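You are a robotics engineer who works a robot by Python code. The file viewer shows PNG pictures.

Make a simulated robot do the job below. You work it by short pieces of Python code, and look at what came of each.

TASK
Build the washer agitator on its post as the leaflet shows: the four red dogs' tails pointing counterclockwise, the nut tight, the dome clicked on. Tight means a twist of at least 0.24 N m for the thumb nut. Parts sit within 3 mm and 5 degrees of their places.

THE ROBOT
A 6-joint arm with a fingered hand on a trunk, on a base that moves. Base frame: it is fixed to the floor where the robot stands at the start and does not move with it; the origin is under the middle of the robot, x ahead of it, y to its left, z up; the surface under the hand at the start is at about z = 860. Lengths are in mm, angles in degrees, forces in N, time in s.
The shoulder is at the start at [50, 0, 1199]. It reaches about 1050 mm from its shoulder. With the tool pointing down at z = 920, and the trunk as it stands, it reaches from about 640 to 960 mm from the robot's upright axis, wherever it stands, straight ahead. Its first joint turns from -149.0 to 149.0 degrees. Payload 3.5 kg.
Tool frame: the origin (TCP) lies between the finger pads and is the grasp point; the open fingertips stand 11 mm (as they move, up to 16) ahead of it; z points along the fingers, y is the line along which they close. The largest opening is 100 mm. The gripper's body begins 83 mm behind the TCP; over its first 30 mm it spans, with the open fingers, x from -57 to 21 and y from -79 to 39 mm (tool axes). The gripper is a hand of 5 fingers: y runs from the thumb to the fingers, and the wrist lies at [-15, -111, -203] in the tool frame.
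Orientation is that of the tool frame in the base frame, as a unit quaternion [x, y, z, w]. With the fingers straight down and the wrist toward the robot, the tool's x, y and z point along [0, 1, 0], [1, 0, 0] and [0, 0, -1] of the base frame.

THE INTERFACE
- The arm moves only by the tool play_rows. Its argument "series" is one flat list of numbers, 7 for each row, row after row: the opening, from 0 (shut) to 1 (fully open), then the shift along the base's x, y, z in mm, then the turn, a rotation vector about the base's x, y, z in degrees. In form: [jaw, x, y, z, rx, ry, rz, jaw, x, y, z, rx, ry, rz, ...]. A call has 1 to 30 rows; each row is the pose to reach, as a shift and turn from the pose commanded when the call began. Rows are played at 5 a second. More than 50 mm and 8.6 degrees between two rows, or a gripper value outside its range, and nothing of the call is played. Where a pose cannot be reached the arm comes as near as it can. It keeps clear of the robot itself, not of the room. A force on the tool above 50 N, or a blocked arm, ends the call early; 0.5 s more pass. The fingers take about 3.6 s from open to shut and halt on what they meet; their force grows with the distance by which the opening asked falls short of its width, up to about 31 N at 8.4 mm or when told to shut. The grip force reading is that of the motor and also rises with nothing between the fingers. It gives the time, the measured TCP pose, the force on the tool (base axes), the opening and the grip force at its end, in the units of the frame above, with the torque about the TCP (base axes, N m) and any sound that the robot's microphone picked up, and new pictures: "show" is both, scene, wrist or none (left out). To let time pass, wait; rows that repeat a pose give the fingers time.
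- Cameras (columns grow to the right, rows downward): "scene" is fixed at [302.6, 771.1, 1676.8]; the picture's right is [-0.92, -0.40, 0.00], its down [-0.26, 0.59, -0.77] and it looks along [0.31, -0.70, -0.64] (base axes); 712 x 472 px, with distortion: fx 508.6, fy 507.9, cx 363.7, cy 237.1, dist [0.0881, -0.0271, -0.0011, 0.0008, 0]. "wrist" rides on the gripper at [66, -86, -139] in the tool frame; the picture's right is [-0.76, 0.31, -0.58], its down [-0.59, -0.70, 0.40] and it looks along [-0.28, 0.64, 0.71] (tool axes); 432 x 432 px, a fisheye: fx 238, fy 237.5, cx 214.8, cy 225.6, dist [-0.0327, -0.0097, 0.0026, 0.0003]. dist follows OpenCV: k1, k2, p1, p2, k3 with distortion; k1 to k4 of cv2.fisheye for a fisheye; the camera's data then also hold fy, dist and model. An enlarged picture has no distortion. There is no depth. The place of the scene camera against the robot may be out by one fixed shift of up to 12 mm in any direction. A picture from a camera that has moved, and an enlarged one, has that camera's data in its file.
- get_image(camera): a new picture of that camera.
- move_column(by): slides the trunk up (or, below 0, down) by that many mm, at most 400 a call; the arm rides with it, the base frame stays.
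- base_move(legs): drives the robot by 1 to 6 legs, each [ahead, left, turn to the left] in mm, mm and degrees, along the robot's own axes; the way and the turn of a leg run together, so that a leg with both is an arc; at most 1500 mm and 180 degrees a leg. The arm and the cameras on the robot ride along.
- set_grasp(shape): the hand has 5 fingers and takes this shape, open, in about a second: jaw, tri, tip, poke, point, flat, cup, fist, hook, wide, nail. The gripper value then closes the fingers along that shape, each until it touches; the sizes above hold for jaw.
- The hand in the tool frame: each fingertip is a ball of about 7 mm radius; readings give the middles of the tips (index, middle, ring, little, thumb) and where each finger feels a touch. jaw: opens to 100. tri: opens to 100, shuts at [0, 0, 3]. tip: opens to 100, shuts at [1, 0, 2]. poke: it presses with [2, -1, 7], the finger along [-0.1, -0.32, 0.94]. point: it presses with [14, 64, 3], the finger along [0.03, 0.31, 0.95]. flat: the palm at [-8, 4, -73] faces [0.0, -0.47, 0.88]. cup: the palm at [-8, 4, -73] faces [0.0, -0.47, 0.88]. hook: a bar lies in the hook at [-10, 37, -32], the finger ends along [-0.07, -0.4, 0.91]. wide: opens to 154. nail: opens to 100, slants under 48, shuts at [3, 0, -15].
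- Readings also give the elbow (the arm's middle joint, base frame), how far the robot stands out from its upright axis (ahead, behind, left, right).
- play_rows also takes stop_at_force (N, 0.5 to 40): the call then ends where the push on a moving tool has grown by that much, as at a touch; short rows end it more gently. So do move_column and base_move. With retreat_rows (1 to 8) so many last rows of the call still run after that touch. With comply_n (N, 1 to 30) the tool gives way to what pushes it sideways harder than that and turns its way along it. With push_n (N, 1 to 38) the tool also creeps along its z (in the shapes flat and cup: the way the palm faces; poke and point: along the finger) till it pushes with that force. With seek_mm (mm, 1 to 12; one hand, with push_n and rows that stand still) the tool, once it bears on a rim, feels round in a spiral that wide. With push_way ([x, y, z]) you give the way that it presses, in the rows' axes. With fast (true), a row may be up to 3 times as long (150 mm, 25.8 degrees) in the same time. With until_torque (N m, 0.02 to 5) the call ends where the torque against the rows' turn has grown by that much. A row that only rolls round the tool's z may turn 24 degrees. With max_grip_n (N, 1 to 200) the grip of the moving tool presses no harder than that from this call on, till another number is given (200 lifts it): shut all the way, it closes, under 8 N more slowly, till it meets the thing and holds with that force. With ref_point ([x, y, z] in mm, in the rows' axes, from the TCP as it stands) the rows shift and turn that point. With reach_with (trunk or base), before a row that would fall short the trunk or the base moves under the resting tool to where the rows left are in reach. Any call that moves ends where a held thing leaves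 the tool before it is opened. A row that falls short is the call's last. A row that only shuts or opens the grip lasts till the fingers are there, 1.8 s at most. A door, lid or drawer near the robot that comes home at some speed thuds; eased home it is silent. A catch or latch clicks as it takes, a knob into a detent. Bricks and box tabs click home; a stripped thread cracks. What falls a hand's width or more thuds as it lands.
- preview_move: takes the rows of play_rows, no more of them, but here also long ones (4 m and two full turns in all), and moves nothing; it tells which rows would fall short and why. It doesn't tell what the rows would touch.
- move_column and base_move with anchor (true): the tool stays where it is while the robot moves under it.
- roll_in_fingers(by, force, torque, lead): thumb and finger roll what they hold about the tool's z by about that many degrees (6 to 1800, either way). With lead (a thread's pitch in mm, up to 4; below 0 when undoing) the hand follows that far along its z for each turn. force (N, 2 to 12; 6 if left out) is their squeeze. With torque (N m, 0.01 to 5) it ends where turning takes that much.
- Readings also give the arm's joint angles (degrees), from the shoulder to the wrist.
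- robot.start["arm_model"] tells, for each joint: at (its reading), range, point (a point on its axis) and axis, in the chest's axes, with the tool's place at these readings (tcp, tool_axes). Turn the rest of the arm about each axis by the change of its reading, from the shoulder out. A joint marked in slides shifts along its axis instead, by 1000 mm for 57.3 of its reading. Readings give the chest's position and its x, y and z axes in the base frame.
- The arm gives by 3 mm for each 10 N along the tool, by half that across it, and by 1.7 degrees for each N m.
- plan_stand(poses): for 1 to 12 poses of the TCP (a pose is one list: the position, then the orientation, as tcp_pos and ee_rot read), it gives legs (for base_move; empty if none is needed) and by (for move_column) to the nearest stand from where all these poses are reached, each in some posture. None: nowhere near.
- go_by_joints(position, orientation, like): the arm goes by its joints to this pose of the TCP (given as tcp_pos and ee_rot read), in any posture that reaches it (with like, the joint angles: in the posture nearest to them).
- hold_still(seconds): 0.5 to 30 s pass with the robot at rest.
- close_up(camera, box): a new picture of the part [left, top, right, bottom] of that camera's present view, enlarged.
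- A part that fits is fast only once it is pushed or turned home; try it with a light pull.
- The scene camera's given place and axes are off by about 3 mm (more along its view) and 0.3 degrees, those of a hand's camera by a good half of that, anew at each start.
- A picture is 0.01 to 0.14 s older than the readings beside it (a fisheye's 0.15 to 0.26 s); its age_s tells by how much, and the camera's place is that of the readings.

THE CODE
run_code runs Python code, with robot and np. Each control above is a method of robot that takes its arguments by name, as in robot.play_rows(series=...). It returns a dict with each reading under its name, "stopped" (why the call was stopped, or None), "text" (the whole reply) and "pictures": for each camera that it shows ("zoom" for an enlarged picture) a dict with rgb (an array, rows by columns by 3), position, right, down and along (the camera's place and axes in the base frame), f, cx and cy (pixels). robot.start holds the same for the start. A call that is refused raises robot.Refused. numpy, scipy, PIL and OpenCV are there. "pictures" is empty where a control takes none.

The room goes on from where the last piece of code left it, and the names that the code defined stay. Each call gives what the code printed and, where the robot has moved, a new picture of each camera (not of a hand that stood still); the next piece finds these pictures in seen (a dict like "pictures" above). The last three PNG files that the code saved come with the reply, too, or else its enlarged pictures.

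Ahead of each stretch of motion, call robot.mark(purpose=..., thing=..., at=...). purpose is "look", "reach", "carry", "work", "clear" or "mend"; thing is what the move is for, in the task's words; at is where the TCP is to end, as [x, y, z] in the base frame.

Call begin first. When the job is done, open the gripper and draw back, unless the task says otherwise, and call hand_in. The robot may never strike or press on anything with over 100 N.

Request:
begin()

```text
The code runs in /workdir/runs/start0.
t: 0.0
tcp_pos: [393.0, -634.6, 1172.2]
ee_rot: [0.707, 0.707, 0.001, 0.001]
ft_force: [0.3, -0.8, 0.3]
torque: [0.01, 0.01, 0.0]
width: 100.1
grasp_force: 0.0
shape: jaw
fingertips: [[6.4, 55.0, 0.2], [-12.0, 57.3, 4.7], [-28.4, 56.5, 0.3], [-42.5, 53.0, -21.6], [0.4, -57.5, 2.5]]
joint angles: [70.2, 104.2, 0.0, 13.3, 34.5, -90.0, -65.8]
elbow: [253.4, -560.4, 1347.9]
trunk travel left (down, up): [-694.0, 16.0]
robot x, y, heading: [3.4, -0.9, 0.0]
stands out: [464.0, 313.0, 310.0, 700.0]
chest position: [-1.5, -1.6, 1198.7]
chest axes: [[1.0, 0.0, 0.0013], [0.0, 1.0, 0.0008], [-0.0013, -0.0008, 1.0]]
at 0 s; pictures: scene, wrist
```

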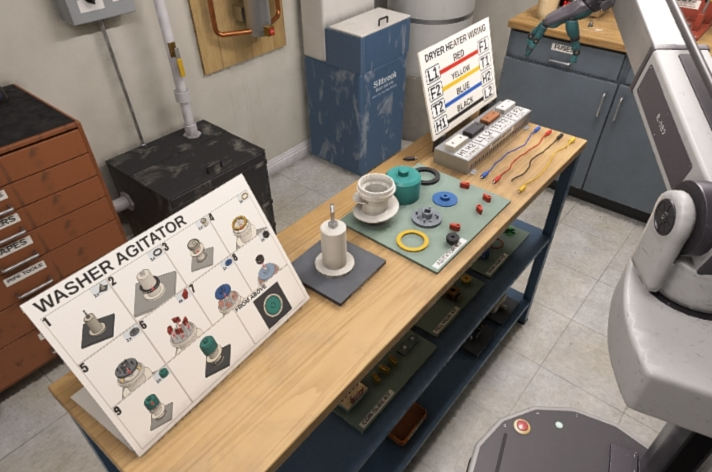

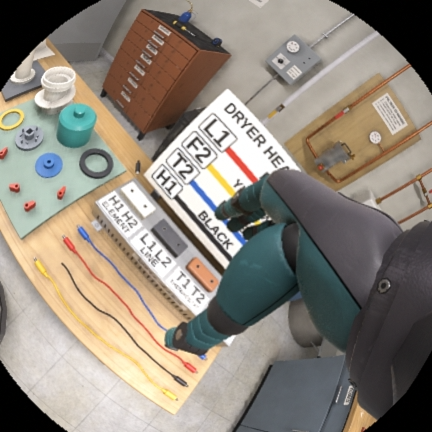

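```python
from PIL import Image
import cv2
print(robot.start.keys())
print(robot.start['arm_model'])
def zoom(cam,box,name):
    r=robot.close_up(camera=cam,box=box)
    p=r['pictures']['zoom']
    Image.fromarray(p['rgb']).save(name)
    print({k:(v if k!='rgb' else v.shape) for k,v in p.items()})
    return p
z1=zoom('scene',[15,165,315,465],'leaf.png')
z2=zoom('scene',[335,150,515,290],'parts.png')
z3=zoom('scene',[280,190,400,310],'post.png')
```

```text
dict_keys(['stopped', 'text', 't', 'tcp_pos', 'ee_rot', 'ft_force', 'torque', 'width', 'grasp_force', 'shape', 'fingertips', 'joint angles', 'elbow', 'trunk travel left (down, up)', 'robot x, y, heading', 'stands out', 'chest position', 'chest axes', 'pictures', 'arm_model'])
{'at': [70.25, 104.24, 0.0, 13.32, 34.48, -89.96, -65.82], 'range': [[-147.0, 147.0], [38.0, 138.0], [0.0, 0.0], [0.0, 19.0], [-164.0, 164.0], [-115.0, 115.0], [-172.0, 172.0]], 'point': [[51.4, 0.8, -129.8], [51.5, 0.9, 0.2], [169.6, -327.4, 88.9], [252.4, -557.8, 151.1], [252.4, -557.8, 151.1], [285.2, -649.0, 175.7], [324.2, -649.0, 123.7]], 'axis': [[-0.0013, -0.0008, -1.0], [-0.9412, -0.3379, 0.0015], [0.0, 0.0, 0.0], [0.3279, -0.9121, 0.2462], [0.3279, -0.9121, 0.2462], [-0.7295, -0.41, -0.5475], [0.6005, -0.0007, -0.7996]], 'slides': [False, False, False, True, False, False, False], 'tcp': [396.0, -634.1, -27.4], 'tool_axes': [[0.0, 1.0, -0.0008], [1.0, 0.0, -0.0016], [-0.0016, -0.0008, -1.0]]}
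{'position': array([ 302.6,  771.1, 1676.8]), 'right': array([-0.9158, -0.4016,  0.    ]), 'down': array([-0.2579,  0.5881, -0.7666]), 'along': array([ 0.3078, -0.7021, -0.6421]), 'f': 813.7, 'cx': 564.6, 'cy': 115.0, 'age_s': 0.102, 'rgb': (475, 712, 3)}
{'position': array([ 302.6,  771.1, 1676.8]), 'right': array([-0.9158, -0.4016,  0.    ]), 'down': array([-0.2579,  0.5881, -0.7666]), 'along': array([ 0.3078, -0.7021, -0.6421]), 'f': 1726.3, 'cx': 150.0, 'cy': 294.9, 'age_s': 0.102, 'rgb': (475, 712, 3)}
{'position': array([ 302.6,  771.1, 1676.8]), 'right': array([-0.9158, -0.4016,  0.    ]), 'down': array([-0.2579,  0.5881, -0.7666]), 'along': array([ 0.3078, -0.7021, -0.6421]), 'f': 2011.0, 'cx': 449.4, 'cy': 186.3, 'age_s': 0.102, 'rgb': (475, 712, 3)}
at 0 s; pictures: leaf.png, parts.png, post.png
```

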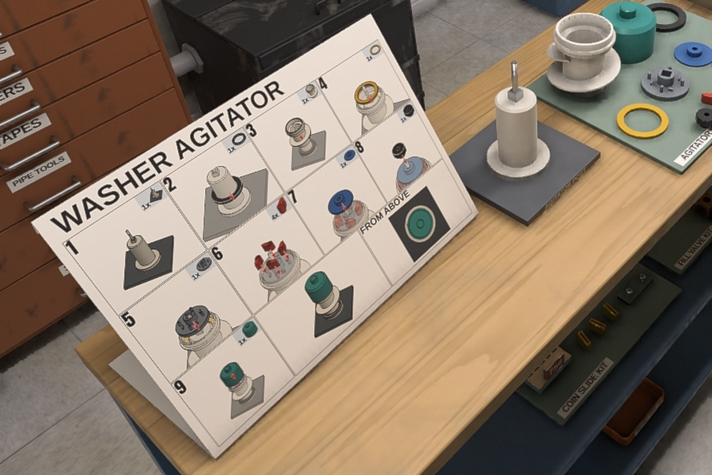

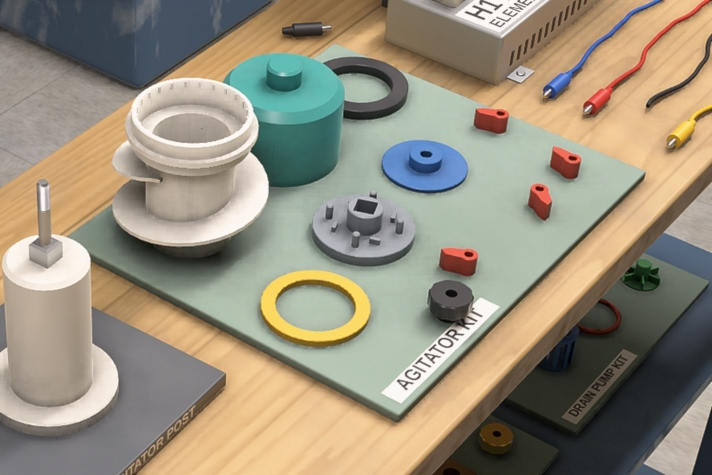

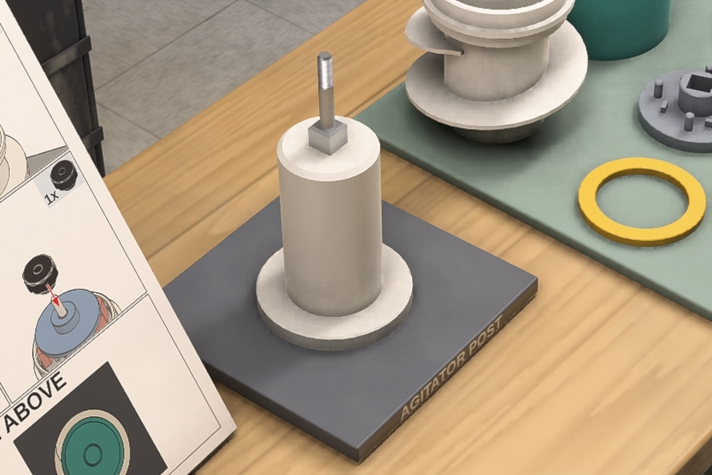

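```python
z=zoom('scene',[100,225,220,315],'a.png')
z=zoom('scene',[190,180,310,260],'b.png')
z=zoom('scene',[95,300,215,400],'c.png')
```

```text
{'position': array([ 302.6,  771.1, 1676.8]), 'right': array([-0.9158, -0.4016,  0.    ]), 'down': array([-0.2579,  0.5881, -0.7666]), 'along': array([ 0.3078, -0.7021, -0.6421]), 'f': 2699.2, 'cx': 1420.5, 'cy': 63.6, 'age_s': 0.102, 'rgb': (475, 712, 3)}
{'position': array([ 302.6,  771.1, 1676.8]), 'right': array([-0.9158, -0.4016,  0.    ]), 'down': array([-0.2579,  0.5881, -0.7666]), 'along': array([ 0.3078, -0.7021, -0.6421]), 'f': 3021.5, 'cx': 1026.4, 'cy': 338.6, 'age_s': 0.102, 'rgb': (475, 712, 3)}
{'position': array([ 302.6,  771.1, 1676.8]), 'right': array([-0.9158, -0.4016,  0.    ]), 'down': array([-0.2579,  0.5881, -0.7666]), 'along': array([ 0.3078, -0.7021, -0.6421]), 'f': 2435.1, 'cx': 1336.8, 'cy': -295.9, 'age_s': 0.102, 'rgb': (475, 712, 3)}
at 0 s; pictures: a.png, b.png, c.png
```

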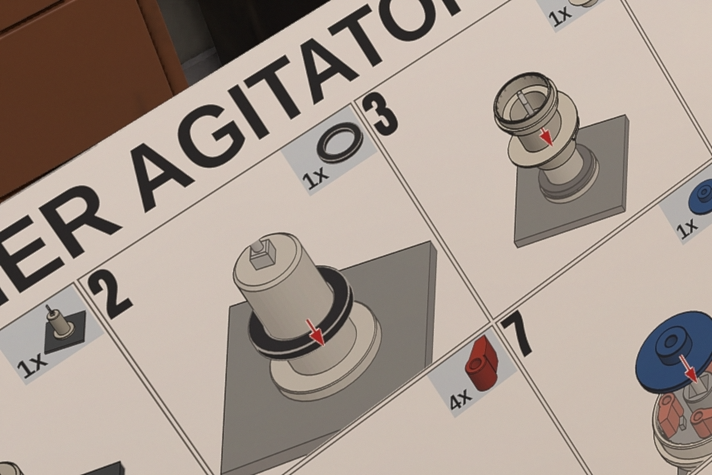

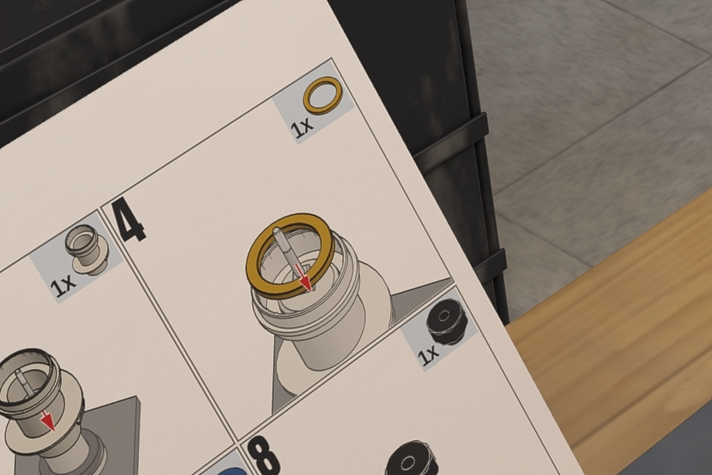

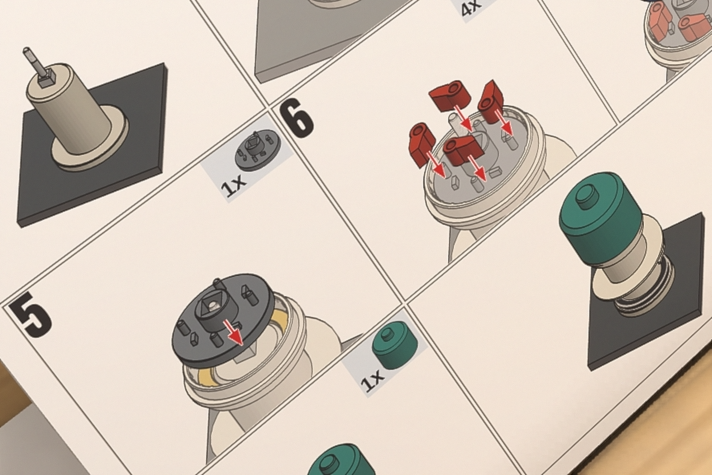

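```python
z=zoom('scene',[190,245,310,335],'a.png')
z=zoom('scene',[110,325,250,435],'b.png')
z=zoom('scene',[150,300,222,358],'c.png')
```

```text
{'position': array([ 302.6,  771.1, 1676.8]), 'right': array([-0.9158, -0.4016,  0.    ]), 'down': array([-0.2579,  0.5881, -0.7666]), 'along': array([ 0.3078, -0.7021, -0.6421]), 'f': 2687.2, 'cx': 952.0, 'cy': -41.7, 'age_s': 0.102, 'rgb': (475, 712, 3)}
{'position': array([ 302.6,  771.1, 1676.8]), 'right': array([-0.9158, -0.4016,  0.    ]), 'down': array([-0.2579,  0.5881, -0.7666]), 'along': array([ 0.3078, -0.7021, -0.6421]), 'f': 2216.5, 'cx': 1142.1, 'cy': -376.7, 'age_s': 0.102, 'rgb': (475, 712, 3)}
{'position': array([ 302.6,  771.1, 1676.8]), 'right': array([-0.9158, -0.4016,  0.    ]), 'down': array([-0.2579,  0.5881, -0.7666]), 'along': array([ 0.3078, -0.7021, -0.6421]), 'f': 4182.6, 'cx': 1799.2, 'cy': -511.4, 'age_s': 0.102, 'rgb': (475, 712, 3)}
at 0 s; pictures: a.png, b.png, c.png
```

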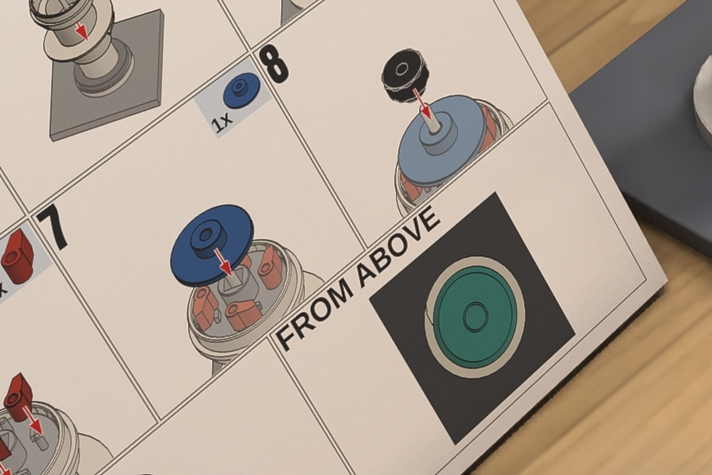

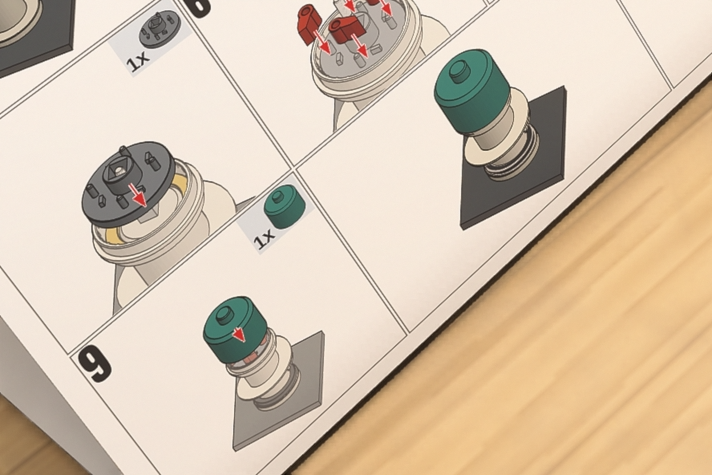

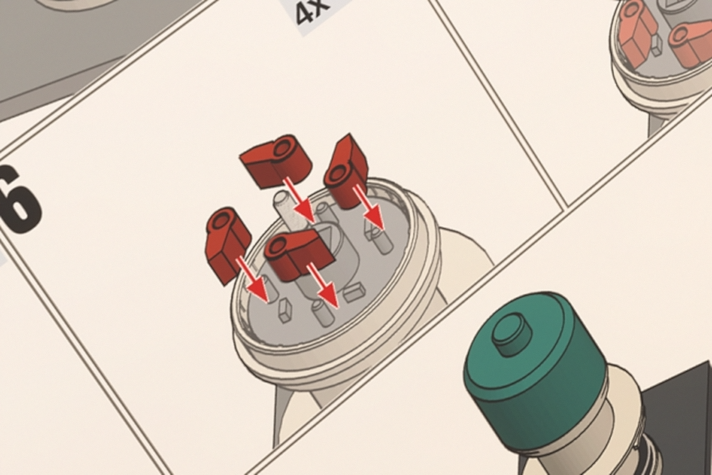

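```python
Z={}
def zoom(cam,box,name,up=1):
    r=robot.close_up(camera=cam,box=box)
    p=r['pictures']['zoom']
    im=Image.fromarray(p['rgb'])
    if up!=1: im=im.resize((im.width*up,im.height*up),Image.BICUBIC)
    im.save(name+'.png')
    Z[name]=p
    print(name,{k:(v if k!='rgb' else v.shape) for k,v in p.items() if k in('f','cx','cy','rgb')})
    return p
z=zoom('scene',[395,195,465,242],'cam0',2)
z=zoom('scene',[435,175,505,222],'dogs0',2)
z=zoom('scene',[340,160,440,227],'auger0',2)
```

```text
cam0 {'f': 5129.4, 'cx': -310.4, 'cy': 424.9, 'rgb': (475, 712, 3)}
dogs0 {'f': 5138.0, 'cx': -711.1, 'cy': 625.5, 'rgb': (475, 712, 3)}
auger0 {'f': 3606.4, 'cx': 170.1, 'cy': 546.2, 'rgb': (475, 712, 3)}
at 0 s; pictures: cam0.png, dogs0.png, auger0.png
```

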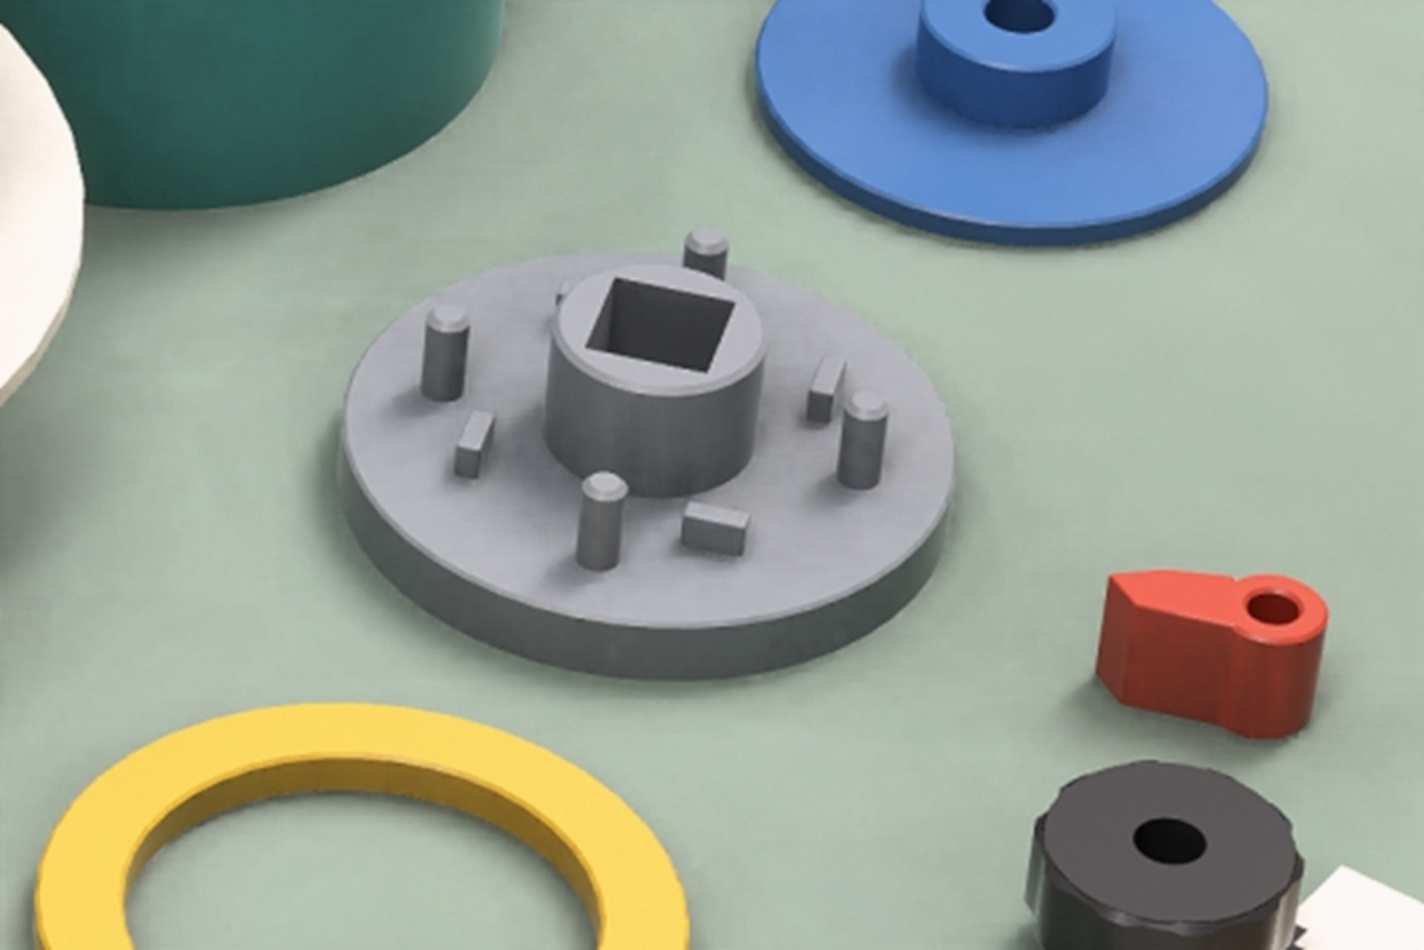

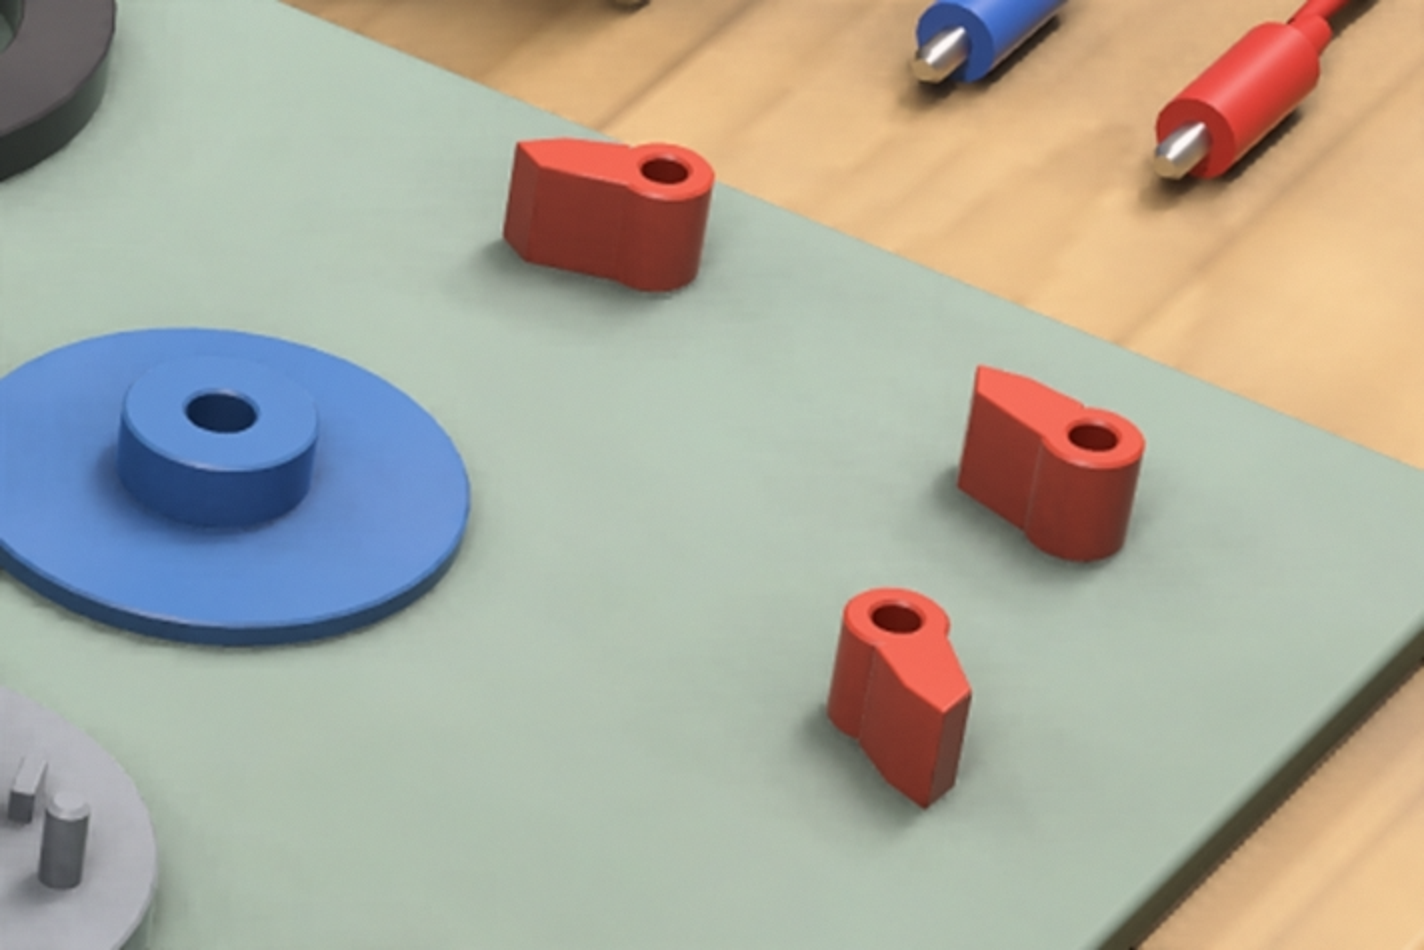

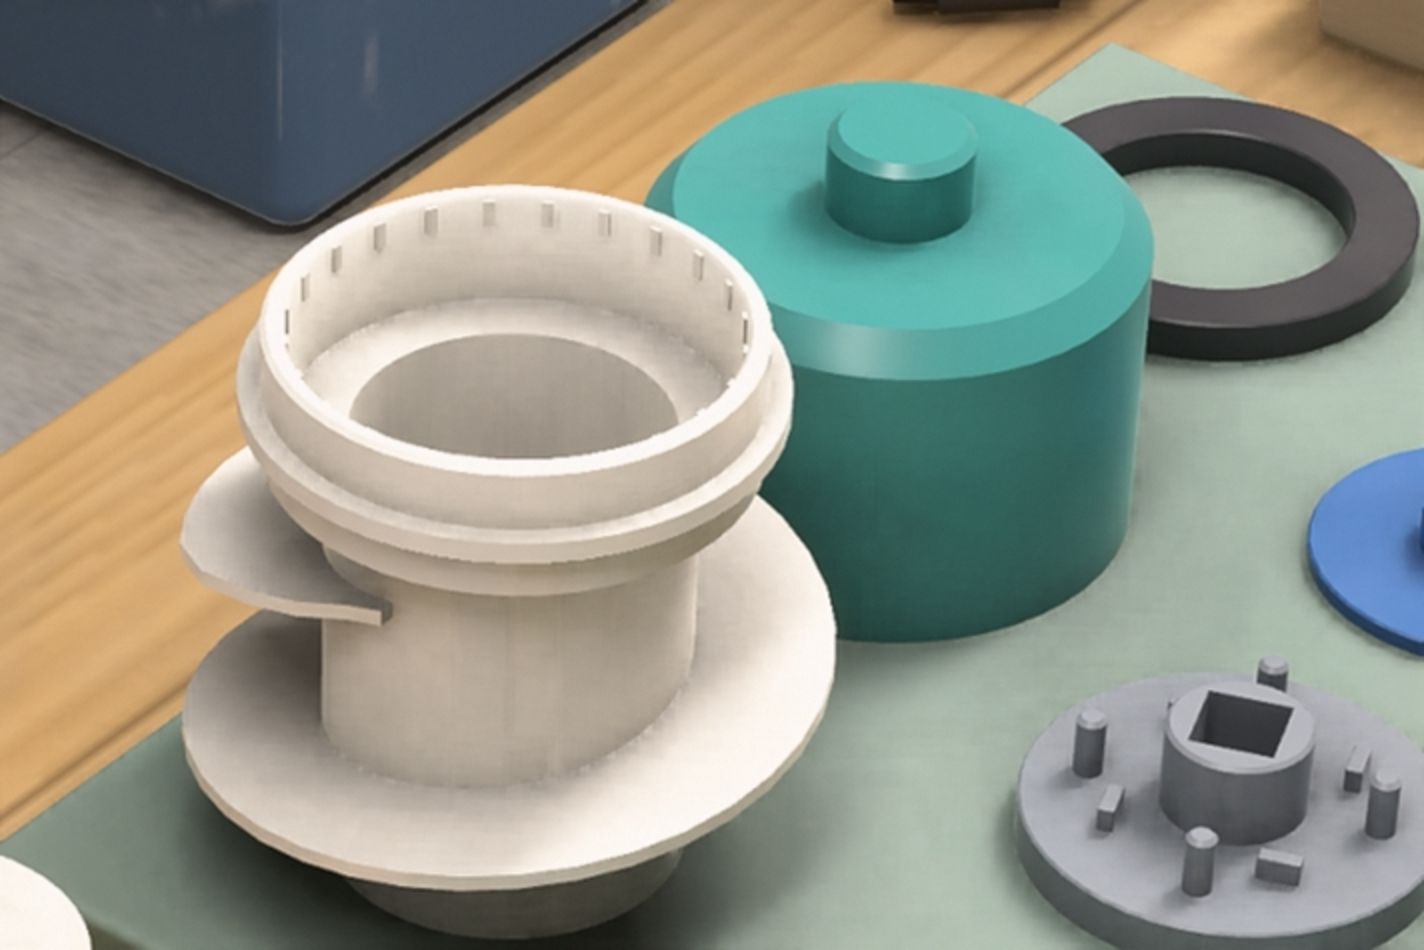

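```python
z=zoom('wrist',[0,110,120,230],'w0a',2)
z=zoom('wrist',[0,40,120,160],'w0b',2)
z=zoom('scene',[290,195,390,290],'post0',2)
for k in ['w0a','w0b']:
    print({a:b for a,b in Z[k].items() if a!='rgb'})
print({a:b for a,b in robot.start['pictures']['wrist'].items() if a!='rgb'})
```

```text
w0a {'f': 358.7, 'cx': 583.6, 'cy': 368.2, 'rgb': (432, 432, 3)}
w0b {'f': 234.6, 'cx': 502.9, 'cy': 502.9, 'rgb': (432, 432, 3)}
post0 {'f': 2538.9, 'cx': 474.0, 'cy': 210.2, 'rgb': (475, 712, 3)}
{'position': array([ 307. , -569.3, 1311.7]), 'right': array([ 0.3072, -0.7562,  0.5777]), 'down': array([-0.7027, -0.5897, -0.398 ]), 'along': array([ 0.6417, -0.2837, -0.7126]), 'f': 358.7, 'cx': 583.6, 'cy': 368.2, 'age_s': 0.234}
{'position': array([ 307. , -569.3, 1311.7]), 'right': array([ 0.3072, -0.7562,  0.5777]), 'down': array([-0.7027, -0.5897, -0.398 ]), 'along': array([ 0.6417, -0.2837, -0.7126]), 'f': 234.6, 'cx': 502.9, 'cy': 502.9, 'age_s': 0.234}
{'position': array([ 307. , -569.3, 1311.7]), 'right': array([ 0.3072, -0.7562,  0.5777]), 'down': array([-0.7027, -0.5897, -0.398 ]), 'along': array([ 0.6417, -0.2837, -0.7126]), 'f': 238.0, 'cx': 214.8, 'cy': 225.6, 'fy': 237.5, 'dist': array([-0.0327, -0.0097,  0.0026,  0.0003]), 'model': 'fisheye', 'age_s': 0.234}
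at 0 s; pictures: w0a.png, w0b.png, post0.png
```

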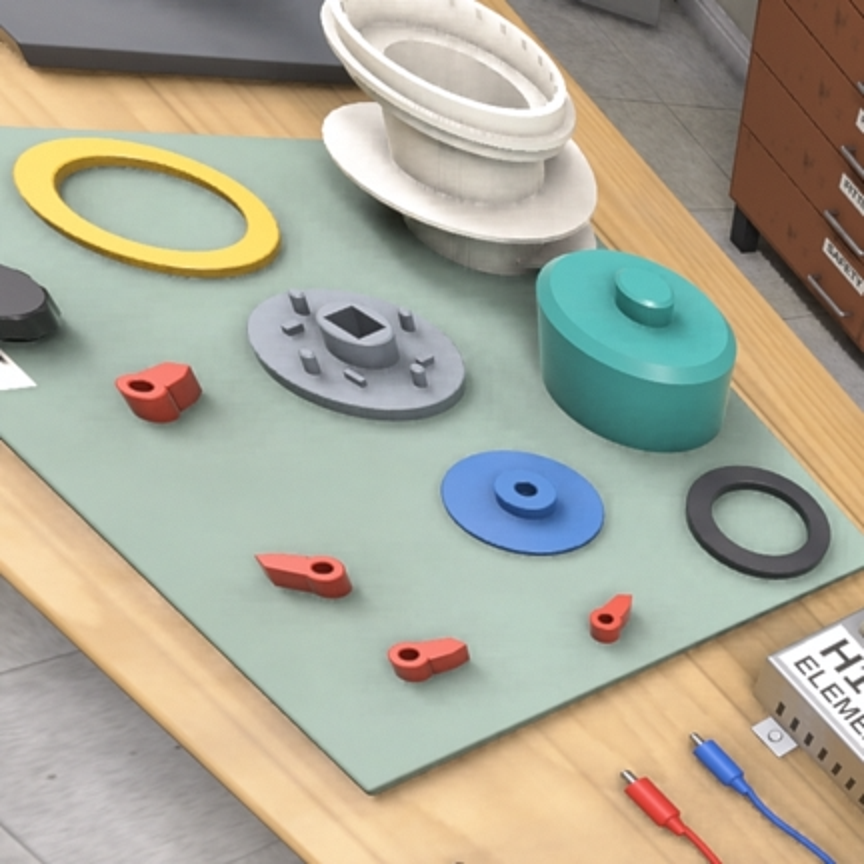

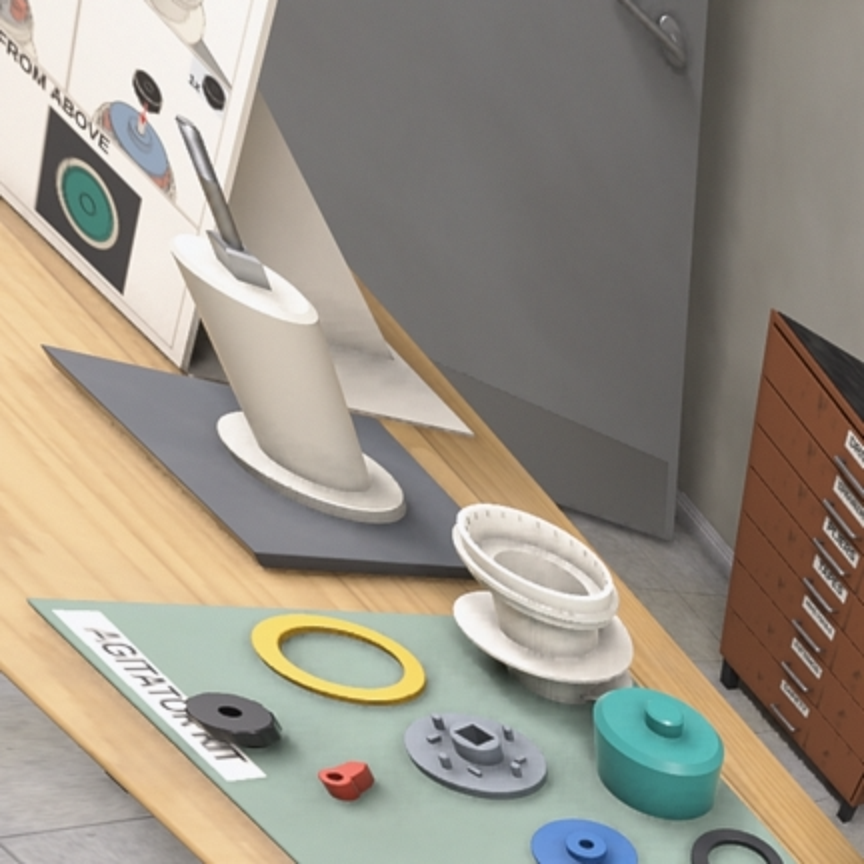

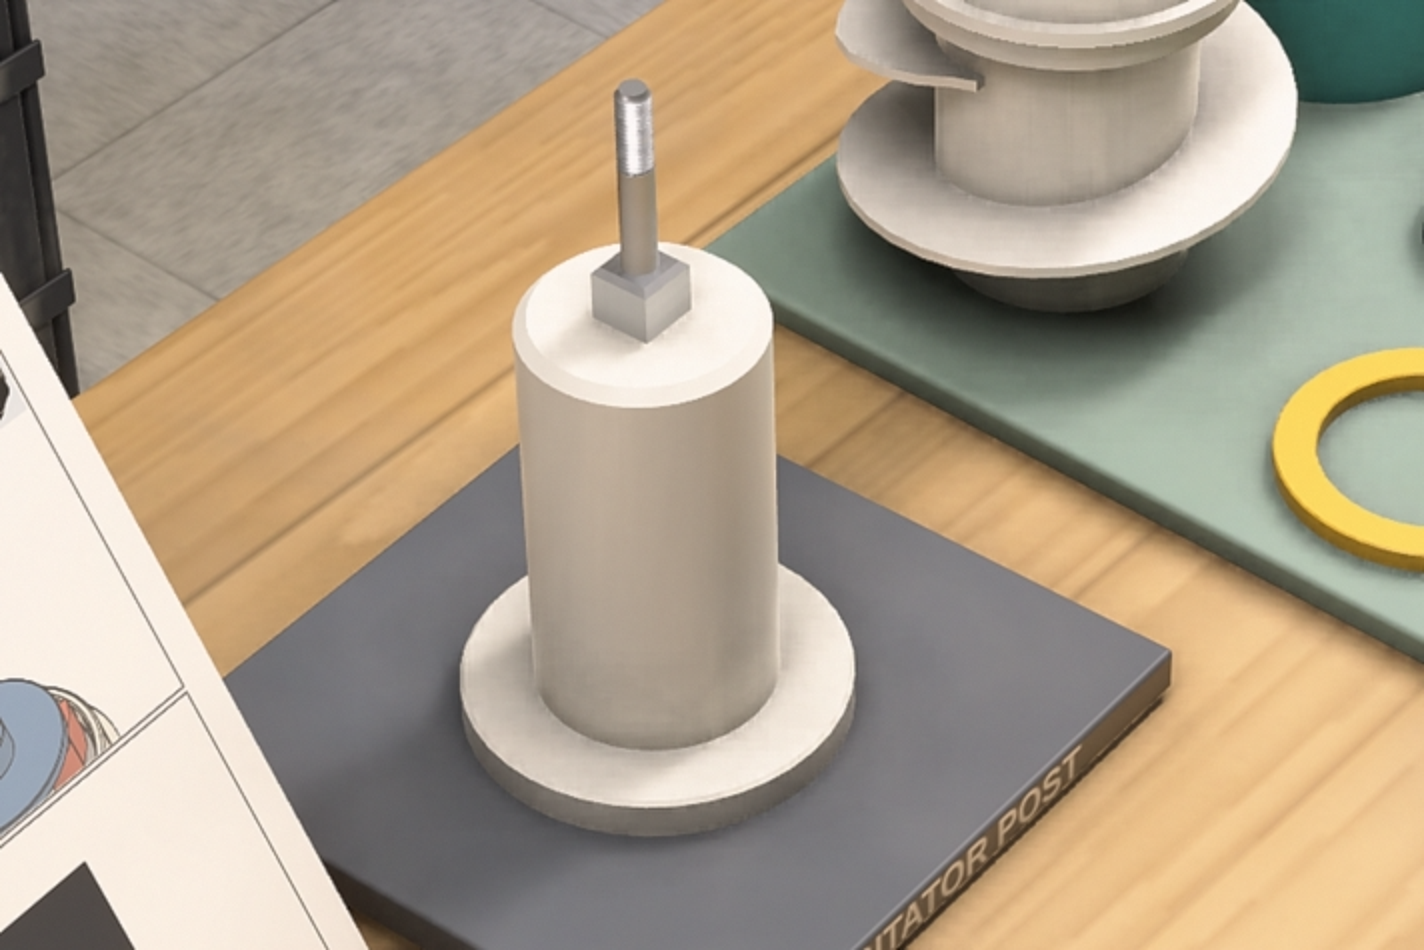

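```python
from scipy.spatial.transform import Rotation as Rot
from scipy.optimize import least_squares
np.set_printoptions(precision=2,suppress=True,linewidth=150)
def ray(p,u,v,up=2):
    if isinstance(p,str): p=Z[p]
    u=(u+.5)/up-.5; v=(v+.5)/up-.5
    d=np.array(p['along'])+np.array(p['right'])*(u-p['cx'])/p['f']+np.array(p['down'])*(v-p['cy'])/p['f']
    return np.array(p['position'],float),d/np.linalg.norm(d)
def onz(p,u,v,z,up=2):
    o,d=ray(p,u,v,up); return o+d*(z-o[2])/d[2]
def tri(*rays):
    A=np.zeros((3,3));b=np.zeros(3)
    for o,d in rays:
        M=np.eye(3)-np.outer(d,d);A+=M;b+=M@o
    x=np.linalg.solve(A,b)
    return x,[ (np.eye(3)-np.outer(d,d))@(x-o) for o,d in rays]
def proj(p,X,up=2):
    if isinstance(p,str): p=Z[p]
    X=np.atleast_2d(X)-np.array(p['position'])
    zz=X@np.array(p['along'])
    u=X@np.array(p['right'])/zz*p['f']+p['cx'];v=X@np.array(p['down'])/zz*p['f']+p['cy']
    return np.c_[(u+.5)*up-.5,(v+.5)*up-.5]
C={'blue':(('dogs0',221,412),('w0a',526,489)),
'dA':(('cam0',1273,607),('w0a',142,386)),
'dB':(('dogs0',897,618),('w0a',323,568)),
'dC':(('dogs0',1093,437),('w0a',409,655)),
'dD':(('dogs0',664,170),('w0a',606,619)),
'dome':(('auger0',902,130),('w0a',645,288)),
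'stud':(('post0',632,88),('w0b',184,120)),
'nut':(('cam0',1169,840),('w0b',231,712)),
'cam':(('cam0',661,325),('w0a',355,321)),
'plate':(('post0',1170,651),('w0b',256,552)),
}
for k,(a,b) in C.items():
    x,e=tri(ray(*a),ray(*b));print(k,x,e[0]*2)
```

```text
blue [ 548.01 -336.75  886.79] [-5.82  0.73 -2.86]
dA [ 482.59 -226.36  887.99] [-5.95  0.5  -2.01]
dB [ 454.97 -326.19  888.51] [-5.2   0.39 -1.56]
dC [ 441.15 -376.05  888.63] [-5.01  0.34 -1.4 ]
dD [ 508.82 -413.35  888.99] [-5.31  0.58 -2.28]
dome [ 660.26 -310.68  954.1 ] [-7.29  1.53 -5.96]
stud [ 701.14   17.95 1049.66] [-7.51  1.81 -7.04]
nut [ 480.76 -173.07  891.95] [-6.25  0.51 -2.06]
cam [ 565.68 -236.09  898.87] [-6.05  0.79 -3.1 ]
plate [601.28 -46.36 876.02] [-7.37  0.95 -3.76]
at 0 s; pictures: none, as the robot has not moved
```

```python
z=zoom('scene',[390,218,470,262],'yel0',2)
z=zoom('scene',[385,155,455,202],'blk0',2)
z=zoom('scene',[300,198,366,242],'stud0',2)
```

```text
yel0 {'f': 4554.9, 'cx': -235.7, 'cy': 210.9, 'rgb': (475, 712, 3)}
blk0 {'f': 5138.0, 'cx': -210.7, 'cy': 827.9, 'rgb': (475, 712, 3)}
stud0 {'f': 5481.2, 'cx': 686.2, 'cy': 421.4, 'rgb': (475, 712, 3)}
at 0 s; pictures: yel0.png, blk0.png, stud0.png
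```

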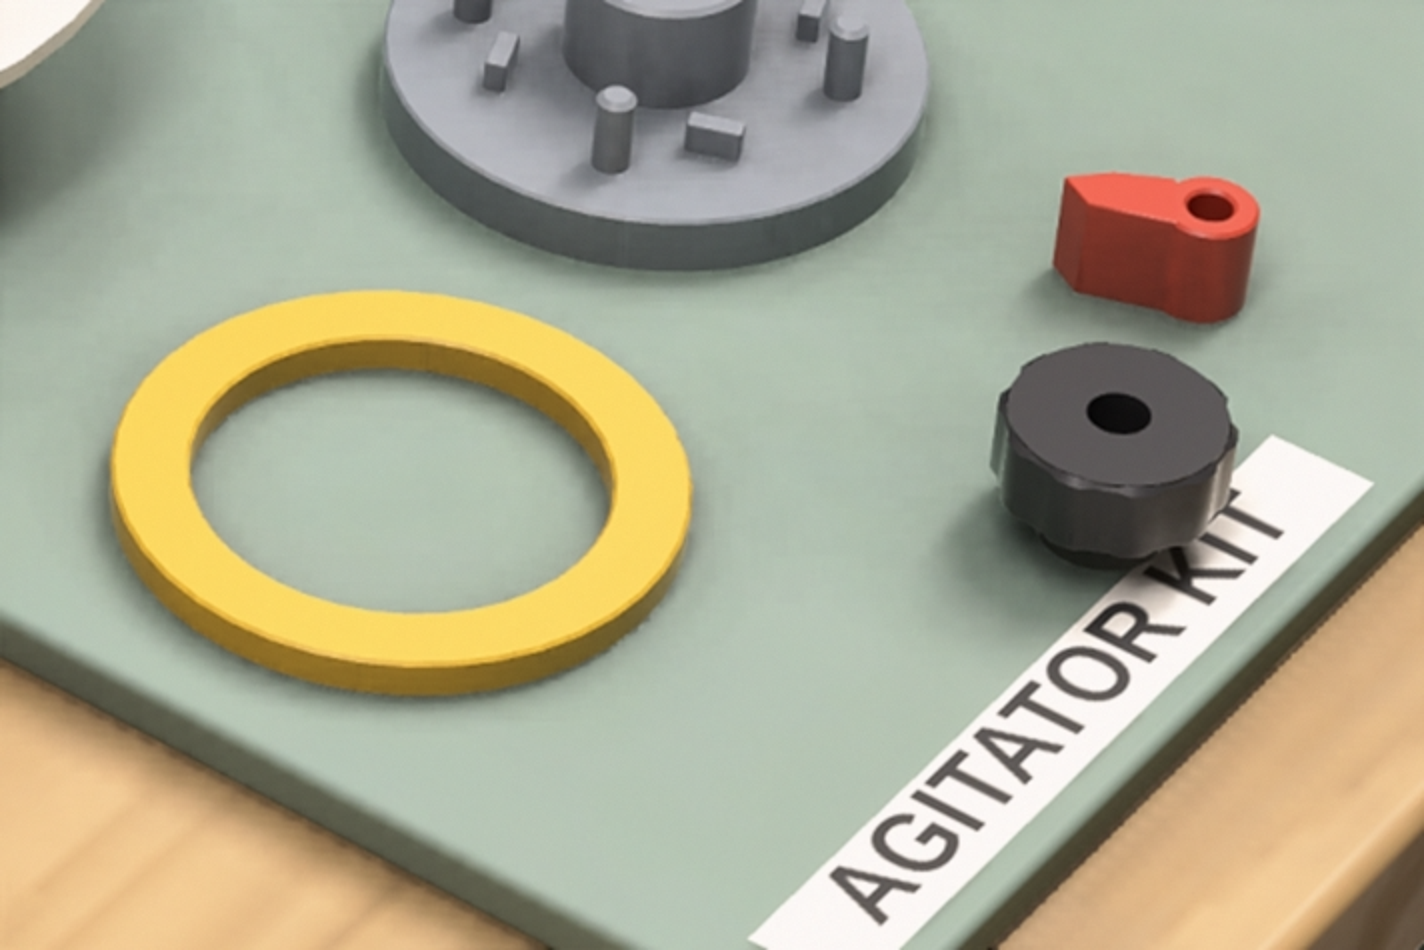

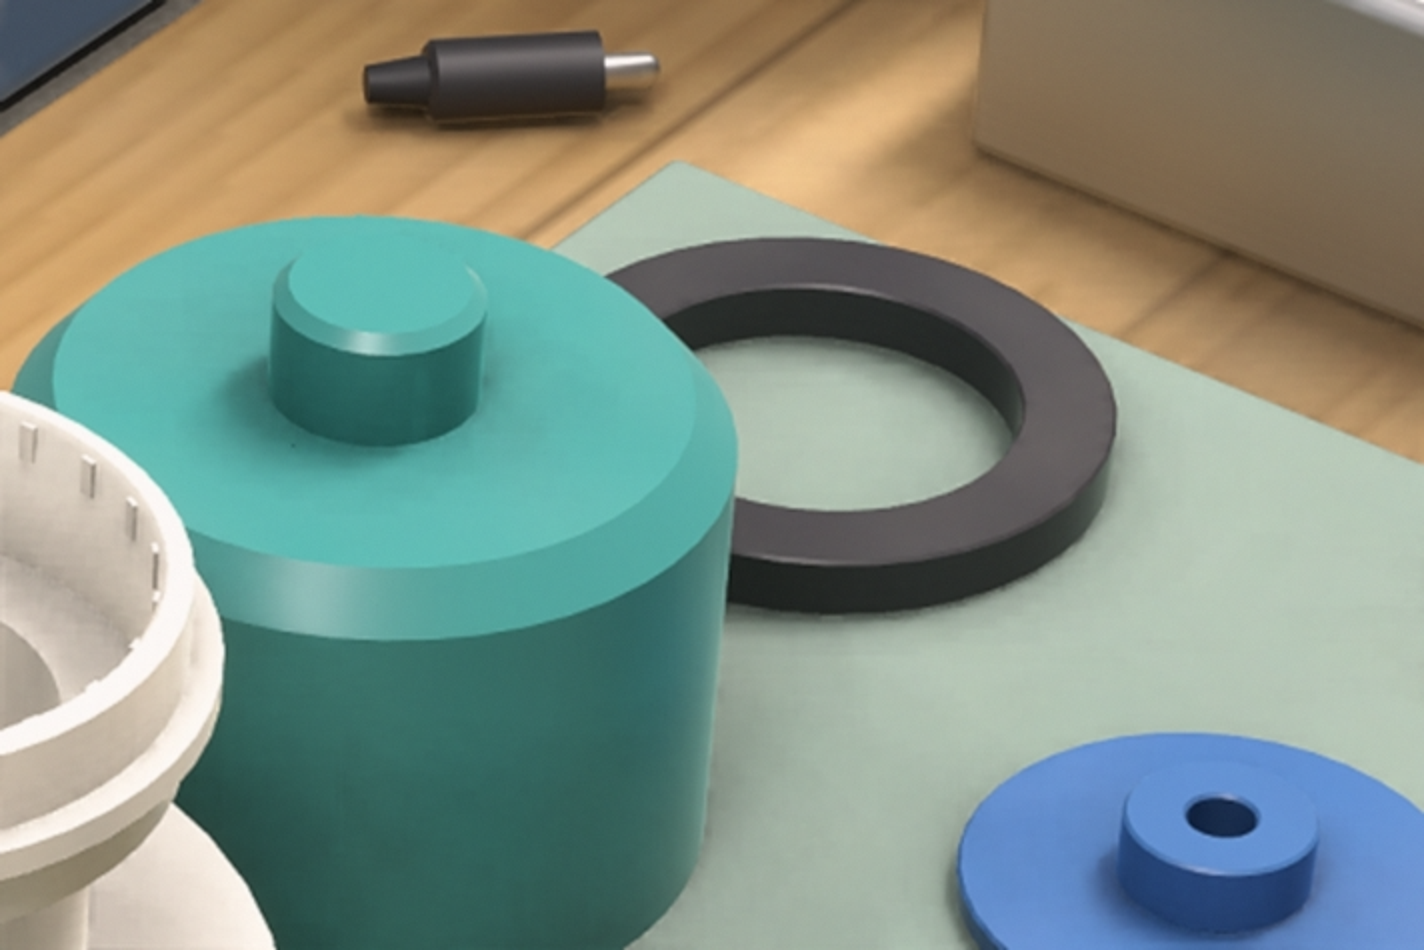

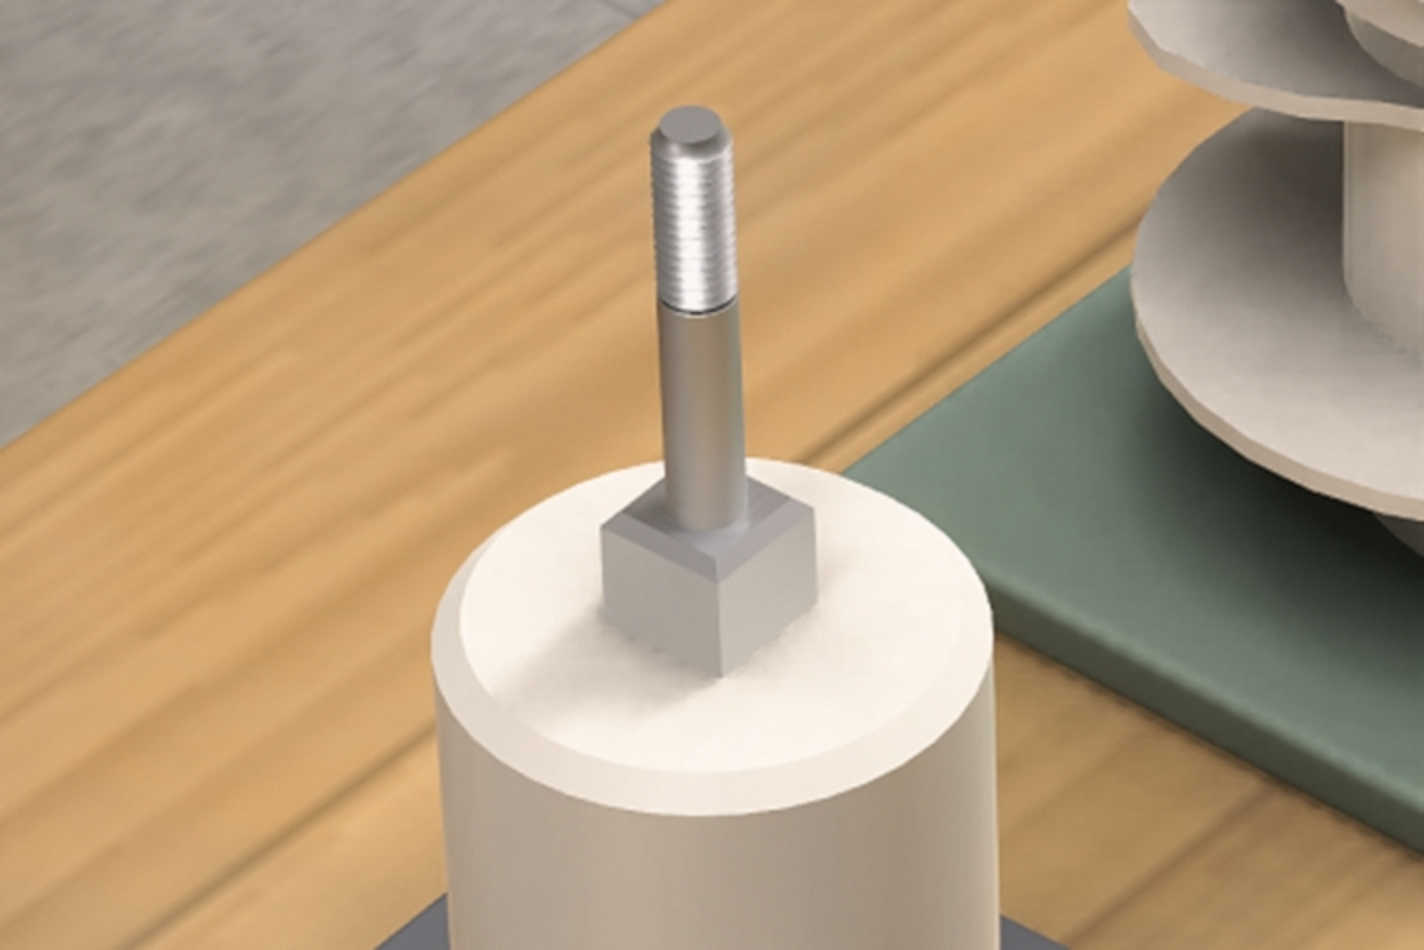

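```python
def coax(circs,z0):
    # circs: list of (img,[pts]); first circle at height z0
    P=np.array([onz(circs[0][0],u,v,z0) for u,v in circs[0][1]])
    c0=P.mean(0)
    n=len(circs)
    def res(x):
        out=[]
        for i,(im,pts) in enumerate(circs):
            z=z0 if i==0 else x[2+n+i-1]
            for u,v in pts:
                q=onz(im,u,v,z);out.append(np.hypot(q[0]-x[0],q[1]-x[1])-x[2+i])
        return out
    x0=np.r_[c0[:2],[20]*n,[z0+5]*(n-1)]
    s=least_squares(res,x0)
    return s.x[:2],s.x[2:2+n]*2,np.r_[z0,s.x[2+n:]]-z0,np.std(s.fun)
def circ(im,pts,z):
    P=np.array([onz(im,u,v,z) for u,v in pts])
    s=least_squares(lambda x:np.hypot(P[:,0]-x[0],P[:,1]-x[1])-x[2],np.r_[P[:,:2].mean(0),10])
    return np.r_[s.x[:2],2*s.x[2],np.std(s.fun)]
def height(im,bot,top,z):
    b=onz(im,*bot,z); x,_=tri((b,np.array([0,0,1.])),ray(im,*top)); return x[2]-z
zm=872
print('yellow h',height('yel0',(410,695),(411,665),zm))
print(circ('yel0',[(112,470),(400,291),(691,490),(411,665),(200,338),(600,622)],zm+5),circ('yel0',[(190,465),(400,338),(616,480),(411,613)],zm+5))
print('black h',height('blk0',(830,612),(832,562),zm))
print(circ('blk0',[(832,562),(1116,410),(800,237),(610,272),(1040,510)],zm+8),circ('blk0',[(810,287),(1026,402),(830,511),(670,316),(738,497)],zm+8))
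print('cam plate h',height('cam0',(660,681),(662,626),zm))
print(circ('cam0',[(662,626),(344,425),(955,452),(600,253),(420,300)],zm+8))
print('hub h',height('cam0',(655,491),(659,392),zm+8),'pin h',height('cam0',(598,570),(602,500),zm+8),'stop h',height('cam0',(742,555),(744,528),zm+8))
print('hub',circ('cam0',[(659,393),(553,325),(767,332),(660,263)],zm+24))
for p in [(447,316),(706,238),(867,403),(605,483)]: print('pin',onz('cam0',*p,zm+20.5))
for p in [(616,277),(736,302),(708,373),(585,347)]: print('sq',onz('cam0',*p,zm+24))
for p in [(688,503),(750,515),(745,529),(683,517)]: print('stop',onz('cam0',*p,zm+12))
print('pin d',np.linalg.norm(onz('cam0',580,530,zm+13)-onz('cam0',623,530,zm+13)))
print('dog h',height('dogs0',(925,807),(942,713),zm),height('cam0',(1097,671),(1110,576),zm))
print('dog',circ('dogs0',[(843,615),(897,588),(949,622),(870,646)],zm+16),circ('dogs0',[(871,617),(897,603),(923,619),(897,634)],zm+16))
for p in [(897,618),(877,648),(897,682),(942,713),(970,692),(948,638)]: print('dogB',onz('dogs0',*p,zm+16))
print('blue h',height('dogs0',(230,645),(231,627),zm),'hub',height('dogs0',(218,526),(221,469),zm+3))
print(circ('dogs0',[(231,627),(469,485),(200,328),(0,385),(0,540)],zm+3),circ('dogs0',[(221,470),(121,412),(319,418),(220,357)],zm+13),circ('dogs0',[(185,411),(258,413),(221,390),(221,433)],zm+13))
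print('dome h',height('auger0',(890,642),(898,379),zm))
print(coax([('blk0',[(390,639),(738,450),(220,615),(600,598),(15,390)]),('blk0',[(390,567),(54,385),(360,216),(696,400),(200,538)]),('blk0',[(380,332),(289,282),(473,284),(380,231)]),('blk0',[(380,354),(272,297),(488,300)])],zm+60))
print('auger',coax([('auger0',[(515,184),(259,330),(773,330),(520,475),(330,430),(700,430)]),('auger0',[(515,197),(279,330),(753,330),(520,459)]),('auger0',[(515,333),(350,415),(678,415),(420,352),(610,352)]),('auger0',[(237,385),(793,385),(520,545),(330,502)]),('auger0',[(515,938),(350,882),(680,855),(420,923),(610,918)])],zm+100))
print('post',coax([('stud0',[(431,640),(995,630),(710,816),(520,772),(900,768)]),('stud0',[(460,620),(710,772),(720,457),(550,735),(560,492)]),('post0',[(460,670),(856,665),(660,806),(520,767),(800,762)]),('post0',[(660,750),(560,717),(760,710)]),('stud0',[(660,125),(721,124),(690,106),(691,143)])],zm+120))
```

```text
yellow h 5.29494502306477
[ 573.12 -141.07   78.29    0.21] [ 573.01 -141.28   57.78    0.03]
black h 8.27657995759364
[ 636.07 -424.94   83.6     0.49] [ 635.07 -424.69   57.84    0.01]
cam plate h 8.723958412309344
[ 569.94 -240.26   77.64    0.18]
hub h 15.62669413971821 pin h 11.059976049388297 stop h 4.283773855330423
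hub [ 570.18 -241.67   27.13    0.11]
pin [ 596.89 -237.66  892.5 ]
pin [ 571.94 -266.74  892.5 ]
pin [ 542.62 -241.64  892.5 ]
pin [ 567.56 -212.86  892.5 ]
sq [ 578.63 -249.58  896.  ]
sq [ 563.04 -250.64  896.  ]
sq [ 561.68 -235.05  896.  ]
sq [ 577.54 -233.99  896.  ]
stop [ 559.61 -223.81  884.  ]
stop [ 551.73 -224.6   884.  ]
stop [ 551.43 -221.64  884.  ]
stop [ 559.29 -220.84  884.  ]
pin d 5.368794449860696
dog h 15.098352080754239 15.121864837668568
dog [ 457.86 -327.71   13.84    0.17] [ 457.79 -328.08    6.74    0.04]
dogB [ 457.82 -328.18  888.  ]
dogB [ 458.6  -320.76  888.  ]
dogB [ 454.48 -314.61  888.  ]
dogB [ 447.62 -310.41  888.  ]
dogB [ 445.41 -316.25  888.  ]
dogB [ 450.76 -326.55  888.  ]
blue h 2.9074361868448477 hub 9.200493127437426
[ 551.58 -341.43   67.83    0.27] [ 552.02 -341.33   26.15    0.03] [ 551.92 -341.77    9.8     0.07]
dome h 59.401394888148275
(array([ 664.81, -314.81]), array([ 95.47,  84.36,  24.17, 172.07]), array([  0.  ,   6.9 ,  23.41, -36.15]), np.float64(3.1169613595896006))
auger (array([ 696.17, -202.67]), array([  89.95,   82.03,   58.29,   97.45, 2100.59]), array([  0.  ,   0.12, -21.42, -11.98, 704.8 ]), np.float64(0.2586153922781698))
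post (array([703.9 ,  19.26]), array([56.05, 49.82, 89.91, 54.49, 18.21]), array([   0.  ,    3.24,  -99.86, -100.02,   56.48]), np.float64(0.949956031487916))
at 0 s; pictures: none, as the robot has not moved
```

```python
z=zoom('scene',[163,312,205,340],'p6',2)
z=zoom('scene',[205,288,247,316],'p7',2)
z=zoom('scene',[245,282,305,332],'ptop',2)
```

```text
p6 {'f': 8207.0, 'cx': 3221.9, 'cy': -1183.6, 'rgb': (475, 712, 3)}
p7 {'f': 8207.0, 'cx': 2562.5, 'cy': -805.7, 'rgb': (475, 712, 3)}
ptop {'f': 4835.3, 'cx': 1195.6, 'cy': -425.6, 'rgb': (475, 712, 3)}
at 0 s; pictures: p6.png, p7.png, ptop.png
```

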